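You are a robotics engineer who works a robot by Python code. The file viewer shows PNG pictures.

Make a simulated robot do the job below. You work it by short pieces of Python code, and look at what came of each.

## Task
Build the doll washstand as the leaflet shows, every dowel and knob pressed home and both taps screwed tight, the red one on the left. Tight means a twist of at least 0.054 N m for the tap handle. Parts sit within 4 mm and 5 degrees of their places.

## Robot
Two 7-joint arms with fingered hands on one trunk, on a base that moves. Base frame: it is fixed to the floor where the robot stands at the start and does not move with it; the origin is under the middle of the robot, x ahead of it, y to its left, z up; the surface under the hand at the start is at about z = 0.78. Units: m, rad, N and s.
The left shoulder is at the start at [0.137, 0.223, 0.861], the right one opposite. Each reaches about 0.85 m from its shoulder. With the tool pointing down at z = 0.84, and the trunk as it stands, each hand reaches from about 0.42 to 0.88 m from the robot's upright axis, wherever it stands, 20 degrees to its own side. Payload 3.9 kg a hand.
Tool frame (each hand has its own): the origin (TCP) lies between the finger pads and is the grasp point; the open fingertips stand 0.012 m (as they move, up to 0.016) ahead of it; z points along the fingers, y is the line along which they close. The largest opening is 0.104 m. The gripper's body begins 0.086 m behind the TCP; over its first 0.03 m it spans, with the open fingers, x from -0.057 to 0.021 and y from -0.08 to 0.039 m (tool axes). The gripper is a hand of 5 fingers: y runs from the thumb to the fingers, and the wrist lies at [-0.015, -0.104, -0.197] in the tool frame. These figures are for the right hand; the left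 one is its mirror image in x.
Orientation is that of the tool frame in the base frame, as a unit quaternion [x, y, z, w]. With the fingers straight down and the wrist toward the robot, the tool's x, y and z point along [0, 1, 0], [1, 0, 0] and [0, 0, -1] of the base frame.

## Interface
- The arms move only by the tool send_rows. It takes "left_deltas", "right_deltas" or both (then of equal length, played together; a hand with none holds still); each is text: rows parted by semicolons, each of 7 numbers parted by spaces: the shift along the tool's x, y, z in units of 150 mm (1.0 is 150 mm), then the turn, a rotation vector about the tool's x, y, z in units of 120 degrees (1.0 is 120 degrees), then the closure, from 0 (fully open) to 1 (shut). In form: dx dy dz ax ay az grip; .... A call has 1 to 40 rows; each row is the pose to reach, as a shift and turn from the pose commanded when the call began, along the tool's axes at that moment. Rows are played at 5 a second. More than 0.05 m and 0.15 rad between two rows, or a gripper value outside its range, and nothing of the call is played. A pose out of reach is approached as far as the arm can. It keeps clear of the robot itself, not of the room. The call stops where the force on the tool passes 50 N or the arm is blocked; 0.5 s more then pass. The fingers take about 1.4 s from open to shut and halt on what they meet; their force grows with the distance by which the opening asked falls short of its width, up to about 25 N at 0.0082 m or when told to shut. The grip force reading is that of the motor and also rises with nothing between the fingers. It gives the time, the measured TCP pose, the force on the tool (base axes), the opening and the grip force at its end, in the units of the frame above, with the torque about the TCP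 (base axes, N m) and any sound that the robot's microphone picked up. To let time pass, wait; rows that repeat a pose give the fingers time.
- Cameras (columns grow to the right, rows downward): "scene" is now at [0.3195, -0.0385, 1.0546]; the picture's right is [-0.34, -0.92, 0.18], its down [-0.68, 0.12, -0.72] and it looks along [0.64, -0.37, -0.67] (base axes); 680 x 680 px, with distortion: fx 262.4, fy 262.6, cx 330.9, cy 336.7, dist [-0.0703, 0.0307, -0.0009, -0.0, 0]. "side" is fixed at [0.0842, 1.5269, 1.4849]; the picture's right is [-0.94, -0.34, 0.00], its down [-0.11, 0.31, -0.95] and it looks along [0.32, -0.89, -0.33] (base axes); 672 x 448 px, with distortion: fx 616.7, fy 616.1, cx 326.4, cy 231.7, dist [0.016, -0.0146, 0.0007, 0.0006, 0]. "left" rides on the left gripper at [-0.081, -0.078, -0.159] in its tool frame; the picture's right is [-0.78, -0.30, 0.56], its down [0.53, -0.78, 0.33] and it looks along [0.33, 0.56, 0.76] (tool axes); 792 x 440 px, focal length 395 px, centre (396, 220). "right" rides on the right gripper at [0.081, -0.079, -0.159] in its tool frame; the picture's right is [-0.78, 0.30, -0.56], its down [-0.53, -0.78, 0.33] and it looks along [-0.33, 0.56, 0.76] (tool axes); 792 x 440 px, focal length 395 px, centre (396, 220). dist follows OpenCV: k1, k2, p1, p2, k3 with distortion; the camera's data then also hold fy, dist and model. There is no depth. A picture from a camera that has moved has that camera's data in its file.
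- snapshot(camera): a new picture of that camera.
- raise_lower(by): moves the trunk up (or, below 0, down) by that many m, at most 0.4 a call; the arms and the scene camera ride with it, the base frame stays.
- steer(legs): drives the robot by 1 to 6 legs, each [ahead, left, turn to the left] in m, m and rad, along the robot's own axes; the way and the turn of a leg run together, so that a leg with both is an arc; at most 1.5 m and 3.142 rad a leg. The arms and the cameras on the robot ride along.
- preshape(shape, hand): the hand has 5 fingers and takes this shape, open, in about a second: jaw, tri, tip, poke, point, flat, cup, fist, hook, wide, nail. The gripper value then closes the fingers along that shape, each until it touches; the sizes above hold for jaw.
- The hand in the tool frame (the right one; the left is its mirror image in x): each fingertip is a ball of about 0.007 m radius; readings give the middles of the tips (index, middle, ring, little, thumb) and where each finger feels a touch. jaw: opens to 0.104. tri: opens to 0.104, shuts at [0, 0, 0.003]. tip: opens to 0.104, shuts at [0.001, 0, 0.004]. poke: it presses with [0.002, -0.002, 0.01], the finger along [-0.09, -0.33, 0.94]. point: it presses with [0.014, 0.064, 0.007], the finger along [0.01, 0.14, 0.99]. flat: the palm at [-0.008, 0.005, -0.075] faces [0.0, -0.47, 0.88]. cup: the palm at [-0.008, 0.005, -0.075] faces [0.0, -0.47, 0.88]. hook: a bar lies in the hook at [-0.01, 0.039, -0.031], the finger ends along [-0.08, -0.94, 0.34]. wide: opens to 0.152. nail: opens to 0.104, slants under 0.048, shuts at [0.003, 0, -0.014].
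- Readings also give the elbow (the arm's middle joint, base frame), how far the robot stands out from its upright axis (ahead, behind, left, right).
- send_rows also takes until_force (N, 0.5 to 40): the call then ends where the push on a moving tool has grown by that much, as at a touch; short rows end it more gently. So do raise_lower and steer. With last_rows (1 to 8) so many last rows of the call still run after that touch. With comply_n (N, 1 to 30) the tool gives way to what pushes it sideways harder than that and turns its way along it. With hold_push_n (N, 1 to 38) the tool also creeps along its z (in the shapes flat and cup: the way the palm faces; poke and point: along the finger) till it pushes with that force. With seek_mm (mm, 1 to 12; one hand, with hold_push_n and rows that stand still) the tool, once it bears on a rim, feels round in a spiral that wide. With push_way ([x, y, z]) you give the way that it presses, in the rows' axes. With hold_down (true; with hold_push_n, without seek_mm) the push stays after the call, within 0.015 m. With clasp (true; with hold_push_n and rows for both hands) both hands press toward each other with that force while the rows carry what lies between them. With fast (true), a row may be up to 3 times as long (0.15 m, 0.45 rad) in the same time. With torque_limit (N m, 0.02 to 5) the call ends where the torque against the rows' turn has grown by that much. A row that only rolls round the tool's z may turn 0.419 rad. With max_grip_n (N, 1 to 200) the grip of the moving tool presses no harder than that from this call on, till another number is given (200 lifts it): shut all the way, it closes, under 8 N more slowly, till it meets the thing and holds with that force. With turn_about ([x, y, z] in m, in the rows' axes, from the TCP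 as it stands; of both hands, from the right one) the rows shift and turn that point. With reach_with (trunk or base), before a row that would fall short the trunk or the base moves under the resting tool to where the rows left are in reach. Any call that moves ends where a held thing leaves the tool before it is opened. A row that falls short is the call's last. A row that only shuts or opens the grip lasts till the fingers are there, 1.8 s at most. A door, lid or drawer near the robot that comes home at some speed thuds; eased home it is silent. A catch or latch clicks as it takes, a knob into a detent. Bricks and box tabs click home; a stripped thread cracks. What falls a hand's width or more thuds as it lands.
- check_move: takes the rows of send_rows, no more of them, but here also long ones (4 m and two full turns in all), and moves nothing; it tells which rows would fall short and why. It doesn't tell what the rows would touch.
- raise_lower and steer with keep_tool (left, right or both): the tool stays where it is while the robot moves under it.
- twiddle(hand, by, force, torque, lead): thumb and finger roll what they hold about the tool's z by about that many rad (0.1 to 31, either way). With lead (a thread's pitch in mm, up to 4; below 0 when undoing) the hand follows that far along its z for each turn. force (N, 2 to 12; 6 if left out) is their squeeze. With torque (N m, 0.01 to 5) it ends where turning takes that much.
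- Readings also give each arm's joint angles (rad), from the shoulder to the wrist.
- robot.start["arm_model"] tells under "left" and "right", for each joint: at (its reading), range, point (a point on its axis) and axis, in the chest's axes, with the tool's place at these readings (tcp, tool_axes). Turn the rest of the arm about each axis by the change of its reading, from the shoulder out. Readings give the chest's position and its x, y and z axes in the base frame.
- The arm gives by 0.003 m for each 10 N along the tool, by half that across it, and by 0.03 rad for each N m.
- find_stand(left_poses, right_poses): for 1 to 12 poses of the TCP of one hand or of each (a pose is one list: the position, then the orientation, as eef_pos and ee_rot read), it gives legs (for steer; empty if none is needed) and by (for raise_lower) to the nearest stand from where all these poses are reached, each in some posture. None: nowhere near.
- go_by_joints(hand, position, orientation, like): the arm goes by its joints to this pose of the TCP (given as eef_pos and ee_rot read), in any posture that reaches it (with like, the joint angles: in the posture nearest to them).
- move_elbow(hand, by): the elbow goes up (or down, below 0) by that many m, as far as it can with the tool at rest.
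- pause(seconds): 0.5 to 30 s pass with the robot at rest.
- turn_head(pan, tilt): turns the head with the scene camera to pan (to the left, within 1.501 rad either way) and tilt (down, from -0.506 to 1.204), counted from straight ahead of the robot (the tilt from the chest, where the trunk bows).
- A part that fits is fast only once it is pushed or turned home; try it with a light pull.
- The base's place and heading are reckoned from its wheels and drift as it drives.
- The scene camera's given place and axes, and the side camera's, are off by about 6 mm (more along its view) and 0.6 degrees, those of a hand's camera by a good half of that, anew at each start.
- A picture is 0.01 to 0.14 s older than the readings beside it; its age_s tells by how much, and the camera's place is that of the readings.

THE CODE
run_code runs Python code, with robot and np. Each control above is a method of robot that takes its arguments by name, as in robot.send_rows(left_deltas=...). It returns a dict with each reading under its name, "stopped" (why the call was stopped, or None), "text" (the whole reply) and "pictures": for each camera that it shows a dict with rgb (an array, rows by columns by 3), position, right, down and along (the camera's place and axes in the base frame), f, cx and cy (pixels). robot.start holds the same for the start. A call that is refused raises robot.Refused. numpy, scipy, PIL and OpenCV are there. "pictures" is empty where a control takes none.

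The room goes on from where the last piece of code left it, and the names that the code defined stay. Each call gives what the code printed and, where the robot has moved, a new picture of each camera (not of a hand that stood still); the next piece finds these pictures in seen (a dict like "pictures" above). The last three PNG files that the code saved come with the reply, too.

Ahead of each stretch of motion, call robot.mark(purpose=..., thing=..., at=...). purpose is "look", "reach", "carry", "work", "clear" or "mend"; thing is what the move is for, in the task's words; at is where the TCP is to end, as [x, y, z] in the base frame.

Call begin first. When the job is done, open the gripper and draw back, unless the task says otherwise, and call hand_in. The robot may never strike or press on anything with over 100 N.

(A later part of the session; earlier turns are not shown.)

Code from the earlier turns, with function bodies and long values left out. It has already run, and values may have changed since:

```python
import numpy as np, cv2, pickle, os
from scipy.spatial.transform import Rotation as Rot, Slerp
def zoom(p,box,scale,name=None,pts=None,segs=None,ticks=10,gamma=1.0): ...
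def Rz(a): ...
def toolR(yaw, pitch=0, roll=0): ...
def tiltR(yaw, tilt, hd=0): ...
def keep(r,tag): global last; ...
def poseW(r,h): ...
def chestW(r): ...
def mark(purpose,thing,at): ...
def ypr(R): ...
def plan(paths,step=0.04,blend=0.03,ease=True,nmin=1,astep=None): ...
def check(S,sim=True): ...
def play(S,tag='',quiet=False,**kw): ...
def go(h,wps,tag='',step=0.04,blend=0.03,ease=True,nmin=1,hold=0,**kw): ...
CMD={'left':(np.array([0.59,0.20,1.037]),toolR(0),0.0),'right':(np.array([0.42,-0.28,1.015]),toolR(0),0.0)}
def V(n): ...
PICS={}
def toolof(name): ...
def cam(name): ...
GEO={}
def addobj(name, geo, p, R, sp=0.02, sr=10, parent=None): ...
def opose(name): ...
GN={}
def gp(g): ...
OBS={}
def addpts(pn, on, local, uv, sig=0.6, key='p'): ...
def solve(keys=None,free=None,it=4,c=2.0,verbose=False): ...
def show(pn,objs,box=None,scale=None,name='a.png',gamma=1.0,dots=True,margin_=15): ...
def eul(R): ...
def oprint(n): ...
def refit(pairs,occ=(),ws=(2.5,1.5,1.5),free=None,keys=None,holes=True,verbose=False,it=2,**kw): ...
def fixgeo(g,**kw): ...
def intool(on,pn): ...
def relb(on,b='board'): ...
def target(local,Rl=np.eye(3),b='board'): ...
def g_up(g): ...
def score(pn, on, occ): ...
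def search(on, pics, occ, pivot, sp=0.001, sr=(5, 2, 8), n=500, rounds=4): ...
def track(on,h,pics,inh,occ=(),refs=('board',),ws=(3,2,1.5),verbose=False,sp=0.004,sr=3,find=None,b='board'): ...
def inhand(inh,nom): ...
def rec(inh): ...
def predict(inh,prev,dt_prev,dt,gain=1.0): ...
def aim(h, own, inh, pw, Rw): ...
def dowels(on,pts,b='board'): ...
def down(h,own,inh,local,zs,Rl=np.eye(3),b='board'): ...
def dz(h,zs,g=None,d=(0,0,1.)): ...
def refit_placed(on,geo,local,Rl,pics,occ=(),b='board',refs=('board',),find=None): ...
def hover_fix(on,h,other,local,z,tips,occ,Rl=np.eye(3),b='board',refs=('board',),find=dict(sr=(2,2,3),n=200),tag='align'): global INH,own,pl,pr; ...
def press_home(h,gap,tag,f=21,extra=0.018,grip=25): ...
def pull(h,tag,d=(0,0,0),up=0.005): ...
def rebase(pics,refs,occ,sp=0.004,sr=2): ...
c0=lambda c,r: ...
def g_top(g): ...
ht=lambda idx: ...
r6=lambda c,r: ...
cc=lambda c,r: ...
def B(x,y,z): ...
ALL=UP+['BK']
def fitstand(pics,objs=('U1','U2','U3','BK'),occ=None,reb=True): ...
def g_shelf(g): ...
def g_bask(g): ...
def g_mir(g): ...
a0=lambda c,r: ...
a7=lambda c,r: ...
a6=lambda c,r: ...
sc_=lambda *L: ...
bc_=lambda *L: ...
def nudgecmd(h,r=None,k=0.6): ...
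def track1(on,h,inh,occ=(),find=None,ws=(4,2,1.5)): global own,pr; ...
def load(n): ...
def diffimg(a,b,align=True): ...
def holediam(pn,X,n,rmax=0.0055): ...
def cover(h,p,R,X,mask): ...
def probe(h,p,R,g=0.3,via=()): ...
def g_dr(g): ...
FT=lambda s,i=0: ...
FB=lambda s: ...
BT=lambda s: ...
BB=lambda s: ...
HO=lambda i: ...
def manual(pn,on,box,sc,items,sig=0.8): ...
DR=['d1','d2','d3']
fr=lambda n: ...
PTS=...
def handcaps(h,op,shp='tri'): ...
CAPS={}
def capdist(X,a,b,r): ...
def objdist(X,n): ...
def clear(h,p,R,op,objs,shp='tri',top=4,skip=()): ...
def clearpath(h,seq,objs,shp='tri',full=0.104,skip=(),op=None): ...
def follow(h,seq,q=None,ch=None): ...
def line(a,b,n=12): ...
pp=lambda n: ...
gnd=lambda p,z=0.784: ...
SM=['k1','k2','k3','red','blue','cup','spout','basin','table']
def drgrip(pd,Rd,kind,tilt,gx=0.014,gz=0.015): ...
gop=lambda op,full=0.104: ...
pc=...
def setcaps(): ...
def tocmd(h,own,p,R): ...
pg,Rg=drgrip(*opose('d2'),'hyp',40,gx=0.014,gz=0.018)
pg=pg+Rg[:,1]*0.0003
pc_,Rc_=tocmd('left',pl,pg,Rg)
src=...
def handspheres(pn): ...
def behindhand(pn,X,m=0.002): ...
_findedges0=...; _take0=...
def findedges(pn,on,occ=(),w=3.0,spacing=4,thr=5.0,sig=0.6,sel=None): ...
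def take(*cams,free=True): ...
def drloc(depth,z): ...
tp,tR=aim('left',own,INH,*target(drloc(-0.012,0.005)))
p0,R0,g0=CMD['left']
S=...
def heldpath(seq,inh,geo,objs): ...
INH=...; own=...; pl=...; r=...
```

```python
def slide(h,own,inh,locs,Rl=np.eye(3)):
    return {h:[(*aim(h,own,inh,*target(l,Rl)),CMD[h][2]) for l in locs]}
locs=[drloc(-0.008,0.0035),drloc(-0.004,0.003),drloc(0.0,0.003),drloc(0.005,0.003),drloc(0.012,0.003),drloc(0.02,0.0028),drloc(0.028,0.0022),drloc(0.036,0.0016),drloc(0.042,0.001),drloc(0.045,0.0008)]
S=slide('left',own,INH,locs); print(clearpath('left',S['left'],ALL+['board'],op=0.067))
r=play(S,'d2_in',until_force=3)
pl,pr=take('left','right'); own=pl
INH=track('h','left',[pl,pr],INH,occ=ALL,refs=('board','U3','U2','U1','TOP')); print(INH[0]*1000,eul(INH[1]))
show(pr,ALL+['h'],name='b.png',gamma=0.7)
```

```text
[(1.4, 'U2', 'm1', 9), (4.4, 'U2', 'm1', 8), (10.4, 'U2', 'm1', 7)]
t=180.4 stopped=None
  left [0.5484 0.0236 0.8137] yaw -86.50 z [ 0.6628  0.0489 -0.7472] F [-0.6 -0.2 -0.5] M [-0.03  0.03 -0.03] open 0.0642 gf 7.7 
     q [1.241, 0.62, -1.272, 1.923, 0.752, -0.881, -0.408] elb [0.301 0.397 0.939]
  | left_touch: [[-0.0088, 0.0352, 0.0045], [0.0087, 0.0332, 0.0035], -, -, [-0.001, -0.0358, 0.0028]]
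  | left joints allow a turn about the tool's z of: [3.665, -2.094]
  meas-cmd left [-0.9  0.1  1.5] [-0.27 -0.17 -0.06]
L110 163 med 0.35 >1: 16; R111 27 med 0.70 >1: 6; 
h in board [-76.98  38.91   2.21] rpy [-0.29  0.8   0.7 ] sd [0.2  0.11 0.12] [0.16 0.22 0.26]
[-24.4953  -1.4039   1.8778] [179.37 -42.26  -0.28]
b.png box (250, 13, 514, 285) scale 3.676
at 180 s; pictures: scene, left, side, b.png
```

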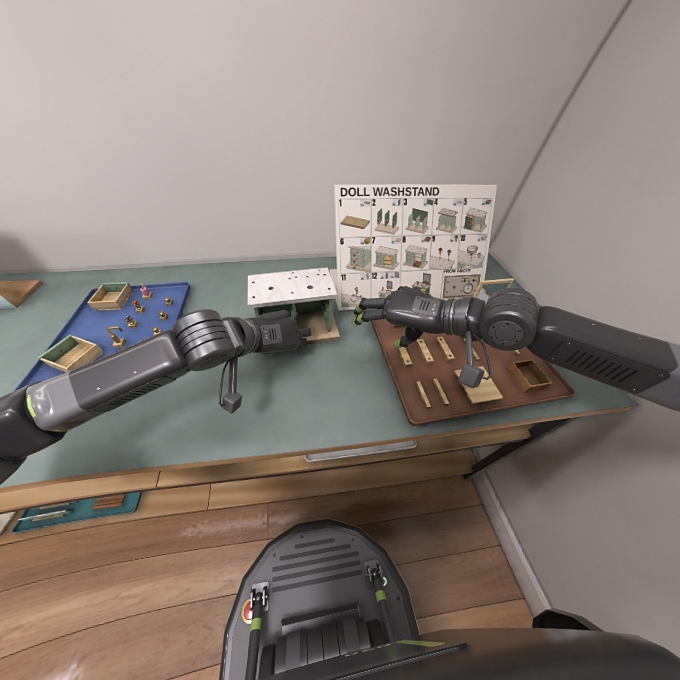

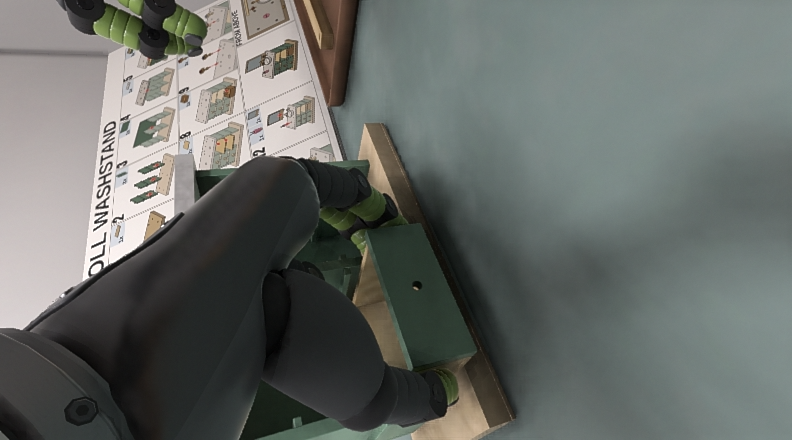

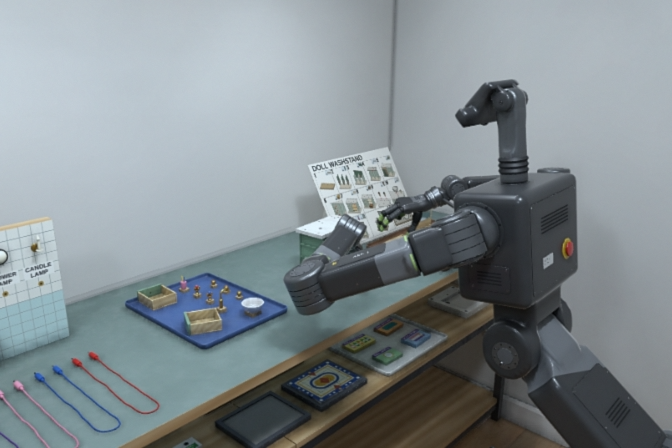

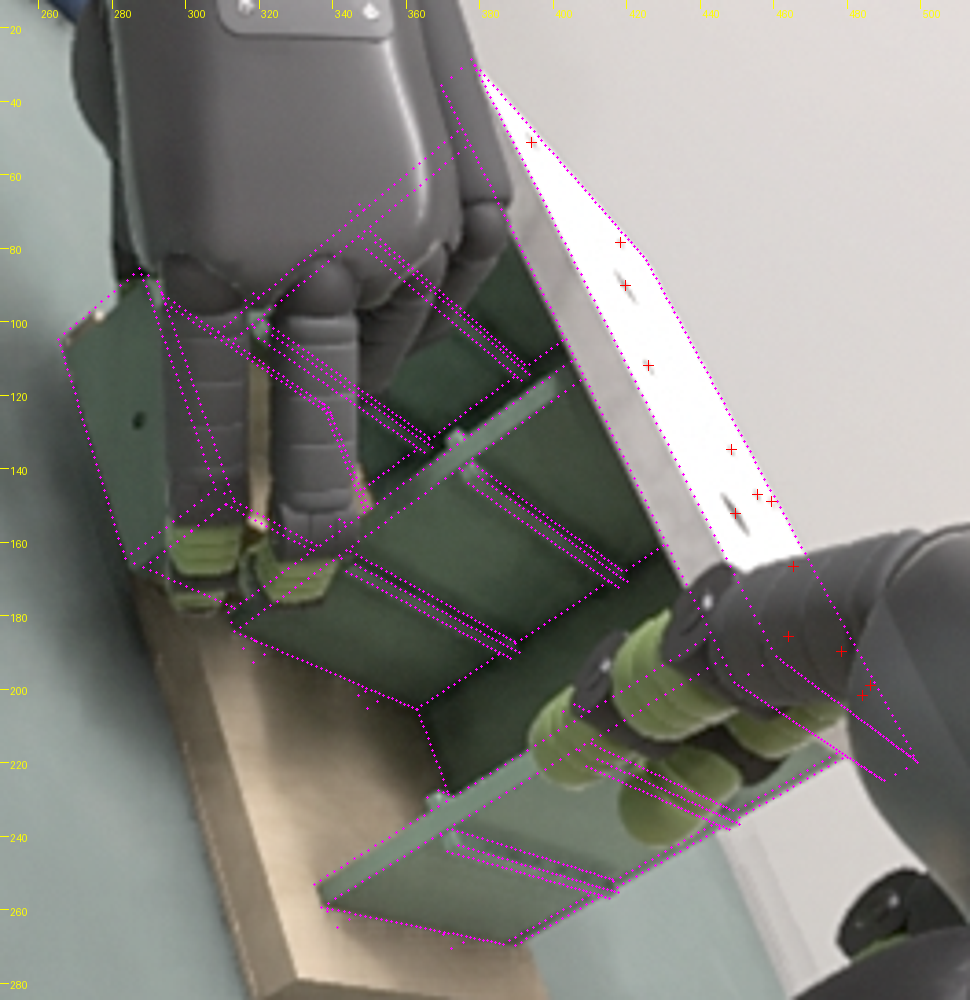

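```python
def pushpose(h,x,y,z,tilt=52,op=0.082):
    sgn=1 if h=='left' else -1; pb,RB=opose('board'); R=RB@tiltR(-90*sgn,tilt)
    tip=np.array([0.009*sgn,op/2+0.007,0.004]); return B(x-0.0065,y,z)-R@tip,R
def push_in(h,own,xfront,y,z,tag,op=0.082,lift=0.003,tilt=52,xend=-0.034,f=2.5):
    p0,R0,g0=CMD[h]; pb,RB=opose('board'); g=gop(op)+0.02
    r=play({h:[(p0,R0,g)]},tag+'_open',quiet=True); print('open',r[h+'_opening'],r.get(h+'_touch'))
    a=tocmd(h,own0,*pushpose(h,xfront-0.008,y,z,tilt,op)) if False else None
    return r
own0=own; off=(CMD['left'][0]-toolof(own)[0],toolof(own)[1].T@CMD['left'][1])
def cm(p,R,off): return p+off[0],R@off[1]
p0,R0,g0=CMD['left']; pb,RB=opose('board'); g=gop(0.080)
A=cm(*pushpose('left',-0.077-0.008,0.039,0.0245),off); Bp=cm(*pushpose('left',-0.034,0.039,0.0245),off)
back=p0+RB@[-0.040,0,0.003]
CMD['left']=(p0,R0,g)
S=plan({'left':[(back,R0,g),(A[0],A[1],g)]},step=0.022,blend=0.008)
print(clearpath('left',S['left'],ALL+['board','h','table'],op=0.082)); print(clearpath('left',line(A,Bp),ALL+['board','table'],op=0.082))
mark('clear','drawer',back)
r=play({'left':[(p0,R0,g)]},'d2_open',quiet=True); print(r['left_opening'],r.get('left_touch'))
mark('work','drawer',Bp[0])
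r=play(S,'d2_back',quiet=True)
r=play({'left':[(p,R,g) for p,R,_ in line(A,Bp,10)]},'d2_push',until_force=2.5)
pl,pr=take('left','right')
refit([(p,o) for p in (pl,pr) for o in ('board','U1','U2','U3','TOP')],occ=ALL,ws=(4,2,1.5),free=['pic:'+pl,'pic:'+pr])
for k in [k for k in OBS if k[1]=='h']: del OBS[k]
addobj('D1','dr',[-0.038,0.039,0.0],np.eye(3),[0.003,0.001,0.0003],[0.2,0.2,0.7],parent='board')
refit([(p,'D1') for p in (pl,pr)],occ=ALL+['D1'],ws=(3,2,1.5),free=['obj:D1']); relb('D1')
show(pr,ALL+['D1'],name='b.png',gamma=0.7); show(pl,ALL+['D1'],name='a.png',gamma=0.7)
```

```text
[(2.1, 'h', 'thumb2', 0), (5.2, 'h', 'm1', 2), (5.5, 'h', 'm1', 3)]
[(3.0, 'board', 'i1', 10), (3.0, 'board', 'i1', 11), (3.1, 'board', 'i1', 9)]
0.0785 None
t=186.1 stopped=stopped in row 10 (left hand): the force on the tool changed by as much as was asked; the commanded pose now lies on the row's line, as far along as the tool got
  left [0.5498 0.0744 0.8138] yaw -86.93 z [ 0.7919  0.0469 -0.6089] F [-0.7 -0.1  0.2] M [0.01 0.04 0.  ] open 0.0784 gf 0.1 
     q [1.157, 0.792, -1.276, 2.037, 0.532, -0.73, -0.398] elb [0.26  0.444 0.937]
  | left_touch: [-, [0.0125, 0.0479, 0.0118], -, -, -]
  | left joints allow a turn about the tool's z of: [4.014, -1.745]
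  | stopped in row 10 (left hand): the force on the tool changed by as much as was asked; the commanded pose now lies on the row's line, as far along as the tool got
  meas-cmd left [0. 0. 0.] [0. 0. 0.]
D1 in board [-37.4  39.2  -0. ] rpy [-0.13  0.01 -0.03] sd [0.54 0.35 0.2 ] [0.17 0.19 0.56]
b.png box (276, 14, 514, 285) scale 3.690
a.png box (171, 93, 454, 433) scale 2.941
at 186 s; pictures: scene, left, side, b.png, a.png
```

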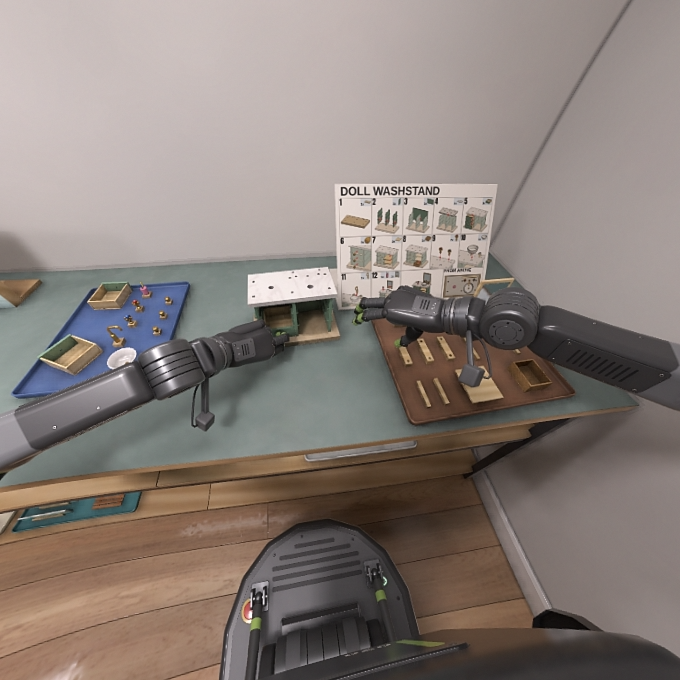

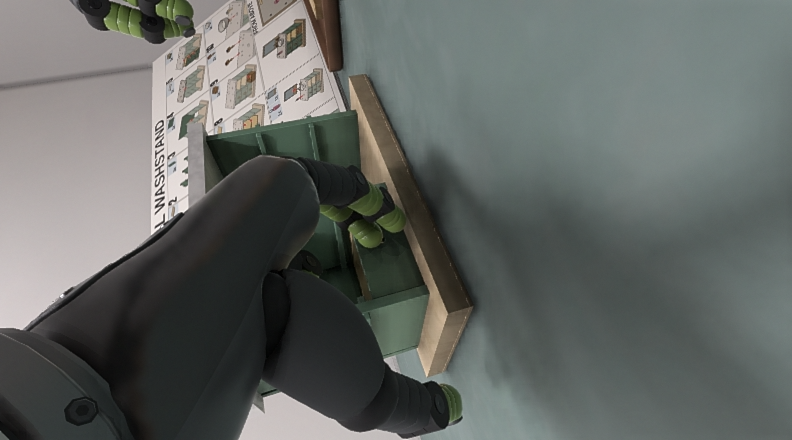

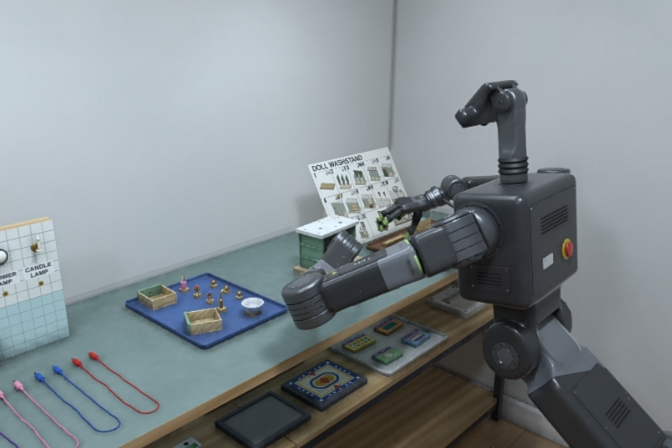

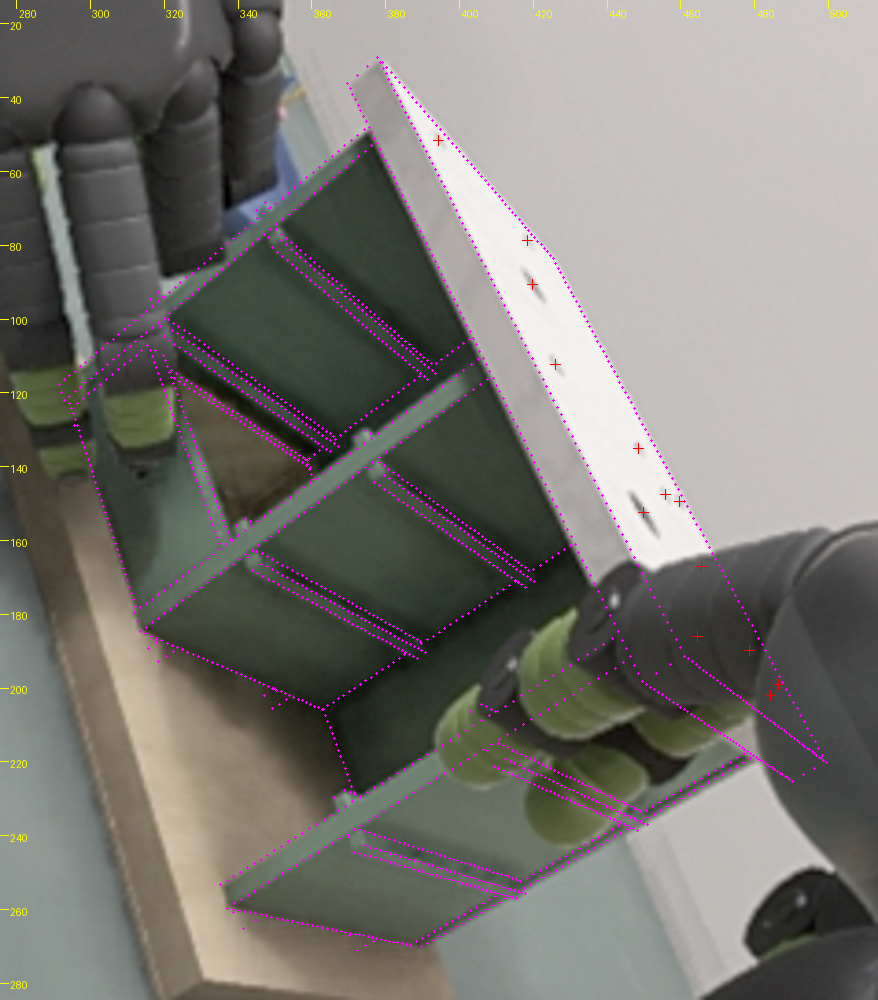

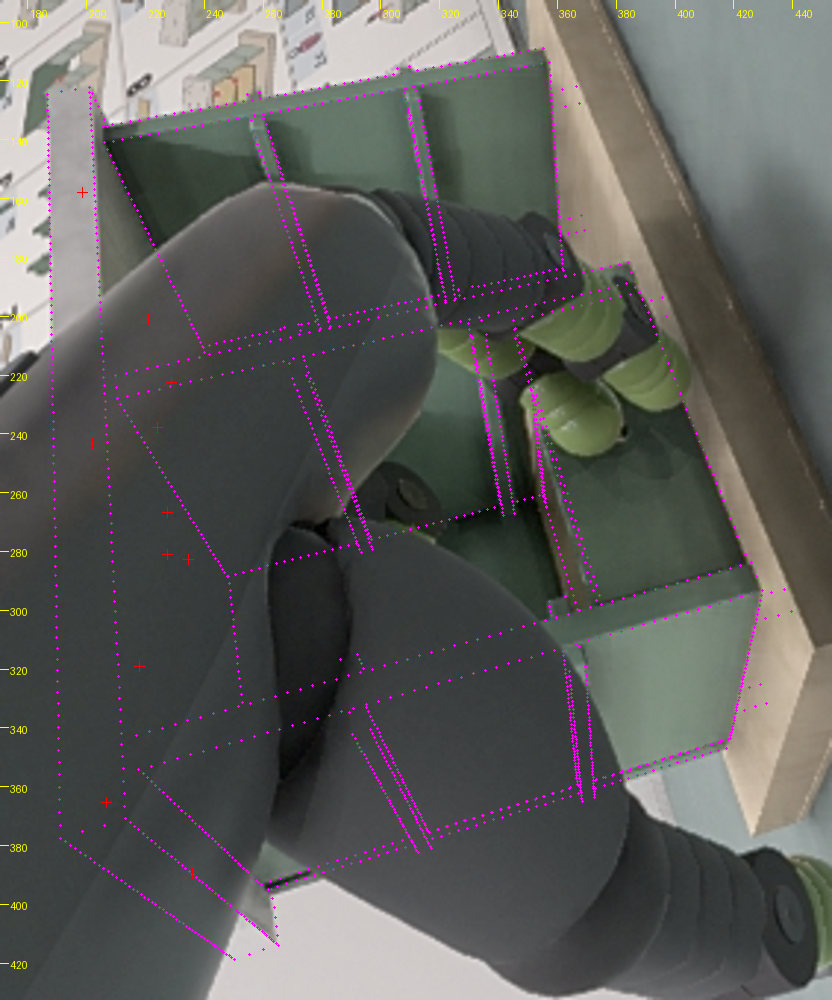

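```python
ALL.append('D1'); ch=chestW(last); qR=np.array(last['right_joint angles'])
def drgrip(pd,Rd,kind,tilt,gx=0.014,gz=0.018,h='left'):
    s=1 if h=='left' else -1
    return pd+Rd@np.array([gx,0,gz]),Rd@tiltR(-90*s if kind=='hyp' else 90*s,tilt)
g3=drgrip(*opose('d3'),'index',0,gx=0.038,gz=0.018)
f3=follow('left',line(CMD['left'],g3)); print(f3,clear('left',*g3,0.088,['d1','d3']+SM))
pd,Rd=opose('d1'); g1=(pd+Rd@[0.0771,0,0.018],Rd@toolR(180,15)); f1=follow('left',line(g3,g1),f3[2]); print(f1,clear('left',*g1,0.025,['d1']+SM))
ins=drgrip(*target(drloc(0.0,0.04)),'hyp',40,h='right')
for c in ([0.46,0.0],[0.46,0.06],[0.46,-0.06],[0.47,0.12]):
    for yaw in (-90,-75,-60,-45):
        Rd_=Rz(yaw); pd_=np.array([c[0],c[1],0.780])-Rd_@[0.039,0,0]
        a=follow('left',line(g3,drgrip(pd_,Rd_,'index',0,gx=0.038)),f3[2])
        b=follow('left',line(g1,(pd_+Rd_@[0.0771,0,0.018],Rd_@toolR(180,5))),f1[2])
        gr=drgrip(pd_,Rd_,'hyp',40,h='right'); c_=follow('right',line(CMD['right'],gr)); d_=follow('right',line(gr,ins),c_[2])
        print(c,yaw,'L3',a[:2],'L1',b[:2],'R',c_[:4],'ins',d_[:2],'|',probe('right',*gr)[:60])
```

```text
(np.float64(0.0001), 0.49, array([ 1.31,  1.15, -1.14,  1.13,  1.78, -1.  , -0.66]), array([0.19, 0.51, 1.01]), 0.95) [(6.5, 'table', 'thumb'), (6.6, 'd3', 'thumb2'), (39.9, 'spout', 'i2'), (59.8, 'blue', 'i2')]
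(np.float64(0.0001), 0.5, array([ 1.42,  0.72, -1.12,  0.53,  1.65, -0.65, -0.52]), array([0.3 , 0.42, 0.99]), 0.99) [(1.6, 'table', 'thumb'), (8.9, 'd1', 'thumb'), (66.5, 'cup', 'i2'), (72.9, 'red', 'i1')]
[0.46, 0.0] -90 L3 (np.float64(0.0001), 0.28) L1 (np.float64(0.0002), 0.0) R (np.float64(0.0002), 0.0, array([ 1.64, -0.16, -1.82,  1.51,  0.86, -2.  ,  1.37]), array([ 0.37, -0.15,  1.03])) ins (np.float64(0.0001), 0.07) | right hand would fall short: row 1 (row 1: the arm would mee
[0.46, 0.0] -75 L3 (np.float64(0.0001), 0.1) L1 (np.float64(0.0001), 0.0) R (np.float64(0.0001), 0.01, array([ 1.53, -0.05, -1.72,  1.72,  0.6 , -2.  ,  1.16]), array([ 0.37, -0.19,  1.  ])) ins (np.float64(0.0001), 0.08) | every row is in reach
[0.46, 0.0] -60 L3 (np.float64(0.0002), 0.0) L1 (np.float64(0.0067), 0.0) R (np.float64(0.0001), 0.03, array([ 1.27,  0.07, -1.52,  1.9 ,  0.23, -1.98,  0.75]), array([ 0.35, -0.23,  0.92])) ins (np.float64(0.0), 0.1) | every row is in reach
[0.46, 0.0] -45 L3 (np.float64(0.0002), 0.0) L1 (np.float64(0.0277), 0.0) R (np.float64(0.0002), 0.2, array([ 1.26,  0.2 , -1.53,  2.06,  0.21, -1.8 ,  0.59]), array([ 0.34, -0.27,  0.92])) ins (np.float64(0.0), 0.28) | every row is in reach
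[0.46, 0.06] -90 L3 (np.float64(0.0001), 0.34) L1 (np.float64(0.0002), 0.0) R (np.float64(0.0002), 0.0, array([ 1.57, -0.34, -1.77,  1.26,  0.79, -2.01,  1.28]), array([ 0.35, -0.1 ,  1.01])) ins (np.float64(0.0002), 0.05) | right hand would fall short: row 1 (row 1: the arm would mee
[0.46, 0.06] -75 L3 (np.float64(0.0001), 0.15) L1 (np.float64(0.0001), 0.0) R (np.float64(0.0002), 0.0, array([ 1.46, -0.22, -1.67,  1.5 ,  0.53, -2.  ,  1.08]), array([ 0.35, -0.13,  0.98])) ins (np.float64(0.0001), 0.06) | right hand would fall short: row 1 (row 1: the arm would mee
[0.46, 0.06] -60 L3 (np.float64(0.0001), 0.0) L1 (np.float64(0.0001), 0.0) R (np.float64(0.0001), 0.05, array([ 1.28, -0.11, -1.54,  1.71,  0.23, -1.96,  0.76]), array([ 0.34, -0.17,  0.93])) ins (np.float64(0.0), 0.11) | right hand would fall short: row 1 (row 1: the arm would mee
[0.46, 0.06] -45 L3 (np.float64(0.0001), 0.0) L1 (np.float64(0.0187), 0.0) R (np.float64(0.0002), 0.2, array([ 1.27,  0.02, -1.54,  1.88,  0.22, -1.8 ,  0.61]), array([ 0.35, -0.21,  0.92])) ins (np.float64(0.0), 0.26) | every row is in reach
[0.46, -0.06] -90 L3 (np.float64(0.0001), 0.26) L1 (np.float64(0.0131), 0.0) R (np.float64(0.0002), 0.0, array([ 1.66,  0.02, -1.84,  1.71,  0.86, -2.  ,  1.41]), array([ 0.38, -0.21,  1.04])) ins (np.float64(0.0001), 0.07) | every row is in reach
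[0.46, -0.06] -75 L3 (np.float64(0.0002), 0.09) L1 (np.float64(0.024), 0.0) R (np.float64(0.0001), 0.0, array([ 1.55,  0.13, -1.75,  1.9 ,  0.6 , -1.99,  1.18]), array([ 0.37, -0.25,  1.  ])) ins (np.float64(0.0001), 0.09) | every row is in reach
[0.46, -0.06] -60 L3 (np.float64(0.0001), 0.0) L1 (np.float64(0.0492), 0.0) R (np.float64(0.0002), 0.04, array([ 1.25,  0.26, -1.51,  2.07,  0.22, -1.96,  0.72]), array([ 0.34, -0.29,  0.92])) ins (np.float64(0.0), 0.12) | every row is in reach
[0.46, -0.06] -45 L3 (np.float64(0.0002), 0.0) L1 (np.float64(0.0624), 0.0) R (np.float64(0.0001), 0.17, array([ 1.23,  0.4 , -1.5 ,  2.21,  0.2 , -1.75,  0.56]), array([ 0.32, -0.33,  0.92])) ins (np.float64(0.0), 0.3) | every row is in reach
[0.47, 0.12] -90 L3 (np.float64(0.0), 0.36) L1 (np.float64(0.0001), 0.0) R (np.float64(0.0338), 0.0, array([ 1.3 , -0.4 , -1.44,  1.11,  0.26, -2.01,  1.  ]), array([ 0.32, -0.08,  0.94])) ins (np.float64(0.0167), 0.0) | right hand would fall short: row 1 (row 1: the arm would mee
[0.47, 0.12] -75 L3 (np.float64(0.0001), 0.25) L1 (np.float64(0.0001), 0.0) R (np.float64(0.0026), 0.0, array([ 1.37, -0.4 , -1.57,  1.21,  0.36, -1.95,  0.92]), array([ 0.33, -0.08,  0.96])) ins (np.float64(0.0001), 0.07) | right hand would fall short: row 1 (row 1: the arm would mee
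[0.47, 0.12] -60 L3 (np.float64(0.0001), 0.06) L1 (np.float64(0.0001), 0.0) R (np.float64(0.0001), 0.11, array([ 1.3 , -0.29, -1.54,  1.45,  0.24, -1.88,  0.75]), array([ 0.33, -0.11,  0.94])) ins (np.float64(0.0), 0.17) | right hand would fall short: row 1 (row 1: the arm would mee
[0.47, 0.12] -45 L3 (np.float64(0.0002), 0.01) L1 (np.float64(0.0665), 0.0) R (np.float64(0.0001), 0.24, array([ 1.3 , -0.16, -1.55,  1.65,  0.24, -1.75,  0.61]), array([ 0.34, -0.15,  0.93])) ins (np.float64(0.0), 0.31) | right hand would fall short: row 1 (row 1: the arm would mee
at 186 s; pictures: scene, side
```

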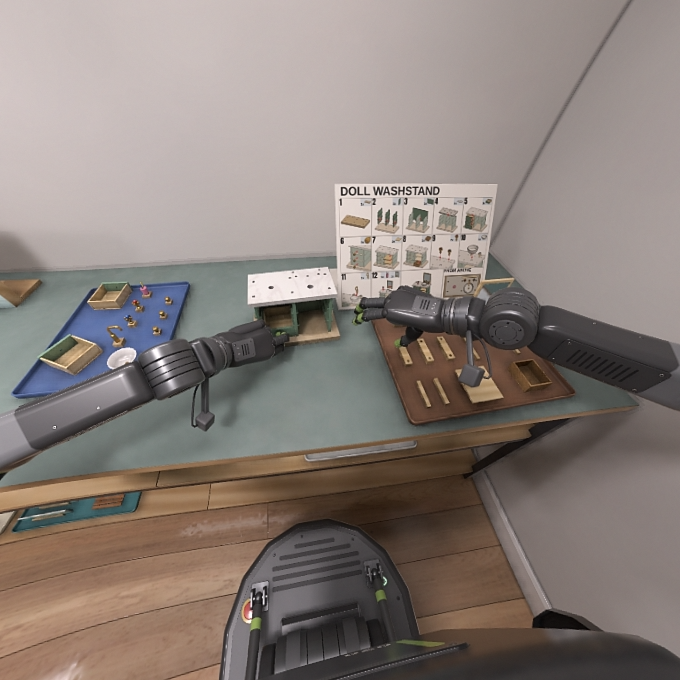

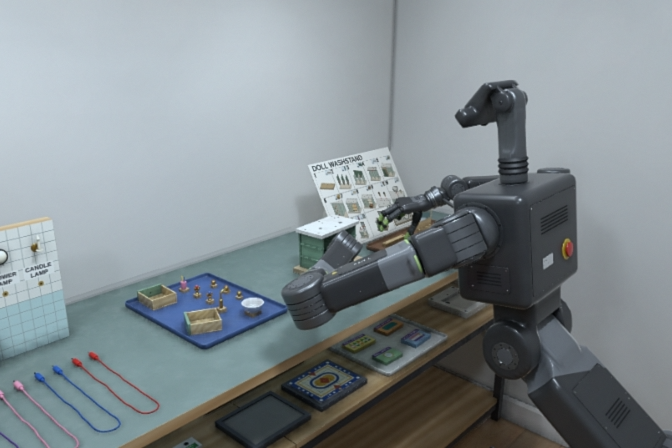

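```python
def lengrip(pd,Rd,gz=0.018): return pd+Rd@[0.0393,0,gz],Rd@toolR(180)
def via(a,b,n=14,turn=None):
    # like line, but turning about the vertical by the given signed angle
    if turn is None: return line(a,b,n)
    out=[]; Rr=Rz(-turn)@b[1]; rvv=Rot.from_matrix(a[1].T@Rr).as_rotvec()
    for t in np.arange(1,n+1)/n: out.append((a[0]+(b[0]-a[0])*t,Rz(turn*t)@a[1]@Rot.from_rotvec(rvv*t).as_matrix(),0.3))
    return out
g3=lengrip(*opose('d3')); f3=follow('left',line(CMD['left'],g3,20)); print(ypr(g3[1])[0],f3,clear('left',*g3,0.096,['d1','d3']+SM))
ins=drgrip(*target(drloc(0.0,0.04)),'hyp',40)
for c in ([0.47,0.19],[0.5,0.2],[0.53,0.2],[0.56,0.19],[0.46,0.1]):
    for yaw in (45,60,75,90):
        Rd_=Rz(yaw); pd_=np.array([c[0],c[1],0.780])-Rd_@[0.039,0,0]
        sd=lengrip(pd_,Rd_); a=follow('left',via(g3,sd,16,yaw-180-62),f3[2])
        gr=drgrip(pd_,Rd_,'hyp',40); c_=follow('left',line(sd,gr),a[2]); d_=follow('left',line(gr,ins),c_[2])
        print(c,yaw,'set',a[:4],'pick',c_[:3],'ins',d_[:2],clear('left',*gr,0.085,ALL+['board']+SM[:-1],top=1),clear('left',*sd,0.095,ALL+['board']+SM[:-1],top=1))
```

```text
61.94254293642451 (np.float64(0.0), 0.3, array([ 0.9 ,  0.74, -0.36,  1.44,  0.25, -1.71,  1.09]), array([0.23, 0.44, 0.89]), 0.88) [(4.6, 'd3', 'thumb2'), (6.5, 'table', 'm1'), (45.6, 'basin', 'thumb'), (50.2, 'spout', 'thumb2')]
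[0.47, 0.19] 45 set (np.float64(0.0), 0.02, array([ 1.11,  0.55, -0.73,  1.39,  1.63, -1.99, -1.59]), array([0.29, 0.38, 0.91])) pick (np.float64(0.0), 0.12, array([ 0.55,  0.62, -0.7 ,  2.37,  0.11, -1.55, -0.1 ])) ins (np.float64(0.0), 0.15) [(69.8, 'board', 'm2')] [(84.7, 'TOP', 'palm')]
[0.47, 0.19] 60 set (np.float64(0.0), 0.15, array([ 1.04,  0.61, -0.67,  1.48,  1.63, -1.86, -1.37]), array([0.28, 0.4 , 0.9 ])) pick (np.float64(0.0), 0.21, array([ 0.7 ,  0.53, -0.88,  2.29, -0.04, -1.79,  0.14])) ins (np.float64(0.0), 0.22) [(60.1, 'board', 'i2')] [(81.7, 'TOP', 'palm')]
[0.47, 0.19] 75 set (np.float64(0.0), 0.29, array([ 0.97,  0.67, -0.61,  1.59,  1.6 , -1.72, -1.14]), array([0.26, 0.42, 0.9 ])) pick (np.float64(0.0), 0.01, array([ 0.84,  0.44, -1.  ,  2.16, -0.1 , -2.  ,  0.36])) ins (np.float64(0.0), 0.07) [(55.6, 'board', 'i3')] [(83.7, 'TOP', 'palm')]
[0.47, 0.19] 90 set (np.float64(0.0), 0.34, array([ 0.9 ,  0.72, -0.57,  1.7 ,  1.53, -1.58, -0.9 ]), array([0.24, 0.43, 0.89])) pick (np.float64(0.0), 0.0, array([ 1.56,  0.45, -1.75,  2.  ,  0.62, -2.  ,  1.24])) ins (np.float64(0.0001), 0.08) [(55.5, 'board', 'i3')] [(76.5, 'board', 'm2')]
[0.5, 0.2] 45 set (np.float64(0.0), 0.0, array([ 1.18,  0.51, -0.75,  1.21,  1.59, -2.01, -1.7 ]), array([0.31, 0.37, 0.93])) pick (np.float64(0.0), 0.1, array([ 0.6 ,  0.63, -0.67,  2.28,  0.17, -1.48, -0.13])) ins (np.float64(0.0), 0.23) [(54.4, 'board', 'i2')] [(74.7, 'TOP', 'palm')]
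[0.5, 0.2] 60 set (np.float64(0.0), 0.12, array([ 1.11,  0.56, -0.68,  1.32,  1.6 , -1.88, -1.46]), array([0.29, 0.39, 0.91])) pick (np.float64(0.0), 0.22, array([ 0.73,  0.54, -0.83,  2.21,  0.01, -1.71,  0.11])) ins (np.float64(0.0), 0.28) [(50.1, 'board', 'i2')] [(74.5, 'basin', 'thumb2')]
[0.5, 0.2] 75 set (np.float64(0.0), 0.26, array([ 1.04,  0.62, -0.63,  1.43,  1.57, -1.75, -1.23]), array([0.27, 0.4 , 0.9 ])) pick (np.float64(0.0), 0.09, array([ 0.86,  0.45, -0.96,  2.08, -0.06, -1.91,  0.33])) ins (np.float64(0.0), 0.15) [(49.6, 'board', 'i3')] [(71.3, 'board', 'm2')]
[0.5, 0.2] 90 set (np.float64(0.0), 0.35, array([ 0.97,  0.68, -0.58,  1.56,  1.52, -1.61, -0.98]), array([0.25, 0.42, 0.9 ])) pick (np.float64(0.0), 0.0, array([ 0.73,  0.18, -0.73,  1.92, -0.43, -2.  ,  0.17])) ins (np.float64(0.0), 0.05) [(52.0, 'U3', 'palm')] [(62.3, 'board', 'm2')]
[0.53, 0.2] 45 set (np.float64(0.0001), 0.0, array([ 1.27,  0.44, -0.8 ,  1.02,  1.55, -2.01, -1.8 ]), array([0.33, 0.35, 0.94])) pick (np.float64(0.0), 0.1, array([ 0.67,  0.62, -0.7 ,  2.18,  0.21, -1.43, -0.13])) ins (np.float64(0.0), 0.32) [(42.3, 'board', 'i2')] [(65.8, 'TOP', 'palm')]
[0.53, 0.2] 60 set (np.float64(0.0), 0.11, array([ 1.19,  0.5 , -0.71,  1.14,  1.55, -1.9 , -1.55]), array([0.31, 0.37, 0.93])) pick (np.float64(0.0), 0.21, array([ 0.78,  0.52, -0.83,  2.1 ,  0.04, -1.65,  0.09])) ins (np.float64(0.0), 0.34) [(42.0, 'board', 'i3')] [(64.7, 'board', 'm2')]
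[0.53, 0.2] 75 set (np.float64(0.0), 0.25, array([ 1.12,  0.56, -0.65,  1.27,  1.54, -1.76, -1.3 ]), array([0.29, 0.38, 0.91])) pick (np.float64(0.0), 0.16, array([ 0.9 ,  0.43, -0.95,  1.97, -0.04, -1.85,  0.31])) ins (np.float64(0.0), 0.21) [(44.6, 'U3', 'palm')] [(54.9, 'board', 'm2')]
[0.53, 0.2] 90 set (np.float64(0.0), 0.35, array([ 1.04,  0.62, -0.6 ,  1.41,  1.5 , -1.63, -1.05]), array([0.27, 0.4 , 0.9 ])) pick (np.float64(0.0002), 0.0, array([ 1.  ,  0.34, -1.01,  1.81, -0.06, -2.01,  0.49])) ins (np.float64(0.0), 0.05) [(35.5, 'U3', 'palm')] [(51.3, 'board', 'm2')]
[0.56, 0.19] 45 set (np.float64(0.0), 0.0, array([ 1.36,  0.33, -0.81,  0.77,  1.48, -2.  , -1.92]), array([0.35, 0.31, 0.96])) pick (np.float64(0.0001), 0.1, array([ 0.73,  0.56, -0.71,  2.07,  0.21, -1.41, -0.17])) ins (np.float64(0.0), 0.39) [(30.6, 'board', 'i2')] [(54.7, 'TOP', 'palm')]
[0.56, 0.19] 60 set (np.float64(0.0), 0.12, array([ 1.28,  0.4 , -0.74,  0.93,  1.51, -1.89, -1.65]), array([0.33, 0.34, 0.95])) pick (np.float64(0.0), 0.22, array([ 0.85,  0.48, -0.85,  1.99,  0.05, -1.6 ,  0.09])) ins (np.float64(0.0), 0.39) [(32.5, 'board', 'i3')] [(44.6, 'board', 'm2')]
[0.56, 0.19] 75 set (np.float64(0.0), 0.25, array([ 1.2 ,  0.47, -0.68,  1.09,  1.5 , -1.76, -1.38]), array([0.32, 0.36, 0.93])) pick (np.float64(0.0), 0.22, array([ 0.96,  0.39, -0.96,  1.85, -0.02, -1.79,  0.31])) ins (np.float64(0.0), 0.26) [(22.4, 'U3', 'palm')] [(40.2, 'board', 'm2')]
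[0.56, 0.19] 90 set (np.float64(0.0), 0.35, array([ 1.12,  0.54, -0.63,  1.25,  1.46, -1.63, -1.11]), array([0.3 , 0.38, 0.91])) pick (np.float64(0.0), 0.07, array([ 1.06,  0.3 , -1.03,  1.67, -0.03, -1.94,  0.5 ])) ins (np.float64(0.0), 0.11) [(13.7, 'U3', 'palm')] [(39.9, 'board', 'm2')]
[0.46, 0.1] 45 set (np.float64(0.0), 0.11, array([ 1.13,  0.4 , -0.81,  1.43,  1.61, -1.9 , -1.42]), array([0.31, 0.34, 0.9 ])) pick (np.float64(0.0), 0.2, array([ 0.74,  0.4 , -1.01,  2.29, -0.04, -1.73,  0.05])) ins (np.float64(0.0), 0.22) [(58.9, 'board', 'm1')] [(38.5, 'TOP', 'wrist')]
[0.46, 0.1] 60 set (np.float64(0.0), 0.24, array([ 1.07,  0.46, -0.76,  1.53,  1.58, -1.77, -1.2 ]), array([0.3 , 0.36, 0.89])) pick (np.float64(0.0), 0.06, array([ 0.87,  0.3 , -1.13,  2.17, -0.11, -1.95,  0.29])) ins (np.float64(0.0), 0.12) [(47.5, 'board', 'm1')] [(44.2, 'TOP', 'palm')]
[0.46, 0.1] 75 set (np.float64(0.0), 0.34, array([ 1.01,  0.52, -0.72,  1.65,  1.51, -1.64, -0.96]), array([0.28, 0.37, 0.88])) pick (np.float64(0.0002), 0.0, array([ 0.63,  0.01, -0.87,  2.01, -0.56, -1.98,  0.04])) ins (np.float64(0.0), 0.07) [(38.5, 'board', 'm1')] [(45.2, 'TOP', 'palm')]
[0.46, 0.1] 90 set (np.float64(0.0), 0.33, array([ 0.95,  0.57, -0.69,  1.77,  1.41, -1.53, -0.71]), array([0.26, 0.39, 0.88])) pick (np.float64(0.0), 0.0, array([ 1.66,  0.15, -1.84,  1.83,  0.82, -2.  ,  1.41])) ins (np.float64(0.0001), 0.07) [(28.6, 'board', 'i2')] [(43.8, 'TOP', 'palm')]
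at 186 s; pictures: none, as the robot has not moved
```

```python
pg,Rg=lengrip(*opose('d3'),gz=0.0185); pg=pg+Rg[:,1]*0.0012
p0,R0,g0=CMD['left']
mark('reach','drawer',pg)
S=plan({'left':[(p0+[-0.035,0.01,0.02],None,None),(np.array([0.52,0.27,0.90]),tiltR(-20,15),0.15),(pg+[0,0,0.075],Rg,0.08),(pg+[0,0,0.035],Rg,0.08)]},step=0.04,blend=0.025)
print(clearpath('left',S['left'],['d1','d3']+SM+ALL+['board']))
if check(S):
    r=play(S,'d3_hover'); pl=take('left')
    refit([(pl,'d3')],occ=['d3'],ws=(5,3,1.5),free=['pic:'+pl]); print(V('pic:'+pl)*1000, intool('d3',pl)[0]*1000)
    show(pl,['d3'],name='a.png',gamma=0.8)
```

```text
[(19.0, 'D1', 'm1', 0), (19.4, 'd3', 'm1', 23), (24.4, 'U3', 'm1', 2)]
left 24 rows; sim err 0.0002 margin 0.29 elbow zmin 0.94 q end [ 1.19  0.97 -0.85  1.45  0.6  -1.66  1.32] elb [0.23 0.48 0.97]
every row is in reach
t=192.0 stopped=None
  left [0.5764 0.4862 0.8349] yaw 62.06 z [-0.0042 -0.0038 -1.    ] F [0.4 0.6 0.1] M [-0.01 -0.03  0.  ] open 0.093 gf 0.1 
     q [1.183, 0.974, -0.834, 1.468, 0.602, -1.674, 1.319] elb [0.225 0.482 0.972]
  | left joints allow a turn about the tool's z of: [2.269, -1.396]
  meas-cmd left [-0.1 -1.4 -2.3] [-0.21  0.25  0.12]
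[-0.9462  0.8922 -1.9795  3.5231 -0.7719 -6.2503] [-1.0258 38.3437 50.2307]
a.png box (342, 199, 553, 426) scale 4.405
at 192 s; pictures: scene, left, side, a.png
```

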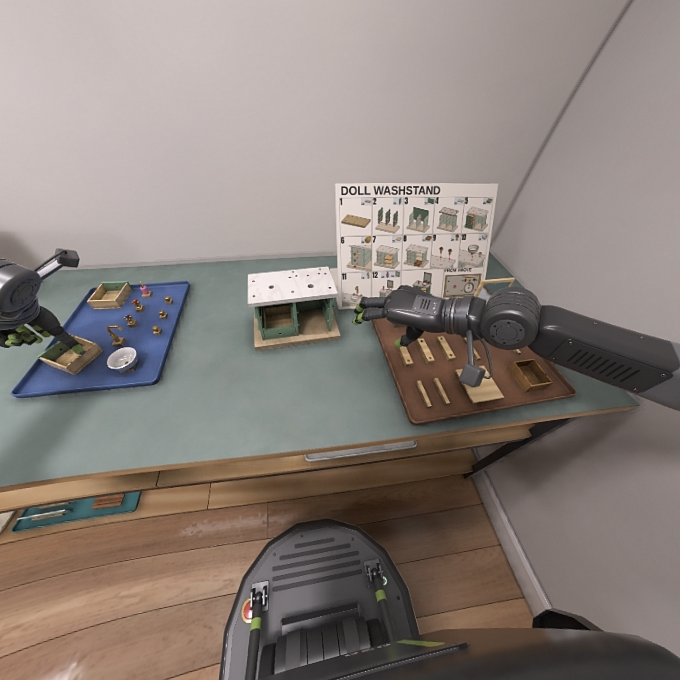

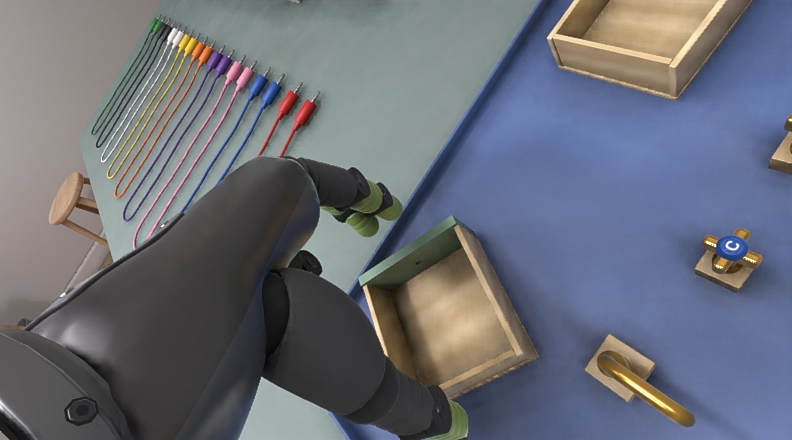

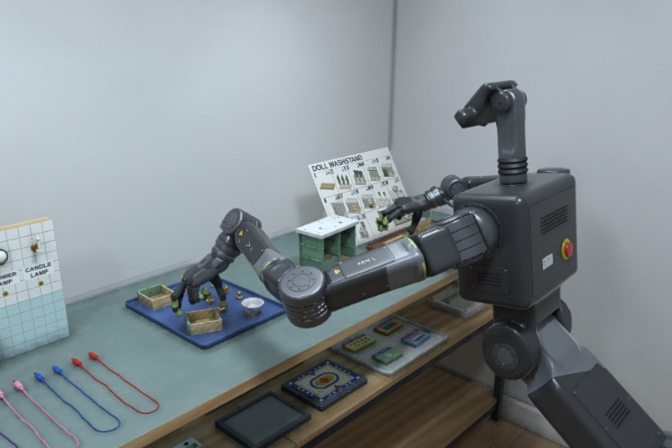

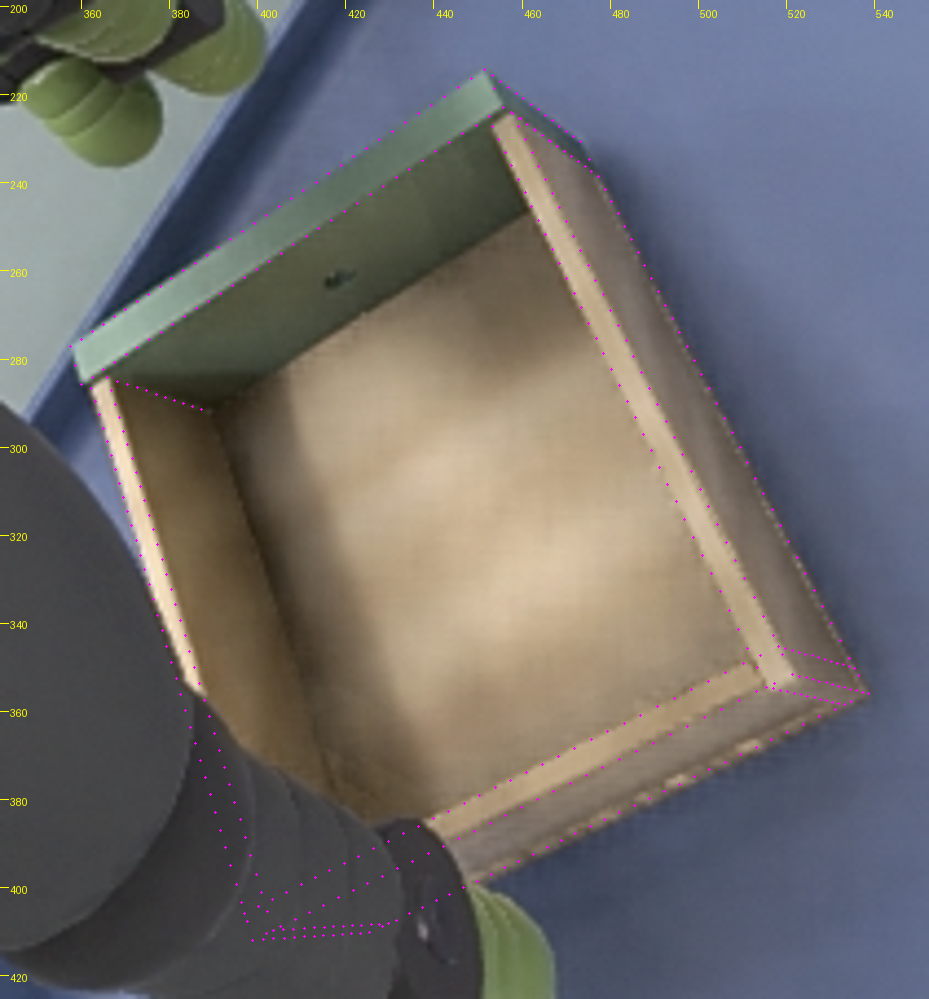

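```python
own=pl; pg,Rg=lengrip(*opose('d3'),gz=0.020); pg=pg+Rg[:,1]*0.0012
pc_,Rc_=tocmd('left',pl,pg,Rg)
r=go('left',[(pc_,Rc_,None)],'d3_down',step=0.014,quiet=True); print(r['stopped'],r['left_contact_force'],r.get('left_touch'))
r=play({'left':[(pc_,Rc_,0.5)]},'d3_grip',max_grip_n=8)
inh=(Rg.T@(opose('d3')[0]-pg),Rg.T@opose('d3')[1])
STG=(np.array([0.53,0.20,0.7801])-Rz(70)@[0.0393,0,0],Rz(70))
pl=take('left'); own=pl
for k in [k for k in OBS if k[1]=='h']: del OBS[k]
addobj('h','dr',*opose('d3'),0.004,3); refit([(pl,'h')],occ=['h'],ws=(5,3,1.5),free=['obj:h']); oprint('h'); INH=intool('h',pl); print(INH[0]*1000,eul(INH[1]))
tp,tR=aim('left',own,INH,STG[0]+[0,0,0.006],STG[1]); p0,R0,g0=CMD['left']
mark('carry','drawer',tp)
S=plan({'left':[(p0+[0,0,0.075],Rz(-12)@R0,None),(np.array([0.535,0.35,0.885]),Rz(-90)@R0,None),(tp+[0,0.005,0.06],Rz(12)@tR,None),(tp,tR,None)]},step=0.035,blend=0.025)
print(clearpath('left',S['left'],['d1']+SM+ALL+['board'],op=0.078),heldpath(S['left'],INH,'dr',['d1']+SM[:-1]+ALL+['board']))
okk=check(S)
```

```text
None [0.6, -0.6, 0.4] None
t=194.6 stopped=None
  left [0.5765 0.4865 0.805 ] yaw 62.06 z [-0.0042 -0.0038 -1.    ] F [-0.1 -0.5 -0.2] M [-0.01  0.01  0.01] open 0.0728 gf 7.8 
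     q [1.134, 0.97, -0.86, 1.452, 0.59, -1.611, 1.358] elb [0.225 0.486 0.964]
  | left_mean force: [0.05, -0.16, -0.02]
  | left_touch: [[-0.0095, 0.0399, 0.004], [0.0093, 0.0403, 0.0045], -, -, [0.0001, -0.0389, 0.0031]]
  | right_mean force: [0.26, 0.14, -0.07]
  | left joints allow a turn about the tool's z of: [2.269, -1.396]
  meas-cmd left [-1.2 -0.9 -2. ] [-0.11  0.34 -0.08]
h [595.3 520.2 785.4] rpy [  -0.12   -0.92 -117.87] sd [0.07 0.14 0.14] [0.14 0.13 0.06]
[-0.917  38.348  20.2288] [179.9    0.71 -89.97]
[(11.2, 'table', 'thumb', 26), (20.5, 'table', 'thumb', 25), (29.5, 'table', 'm1', 0)] [(21.9, 'spout', 7), (23.4, 'spout', 6), (23.5, 'spout', 8), (27.9, 'spout', 9)]
left 27 rows; sim err 0.0002 margin 0.32 elbow zmin 0.95 q end [ 1.26  0.62 -0.91  1.22  1.75 -1.69 -1.39] elb [0.3  0.4  0.95]
every row is in reach
at 195 s; pictures: scene, left, side
```

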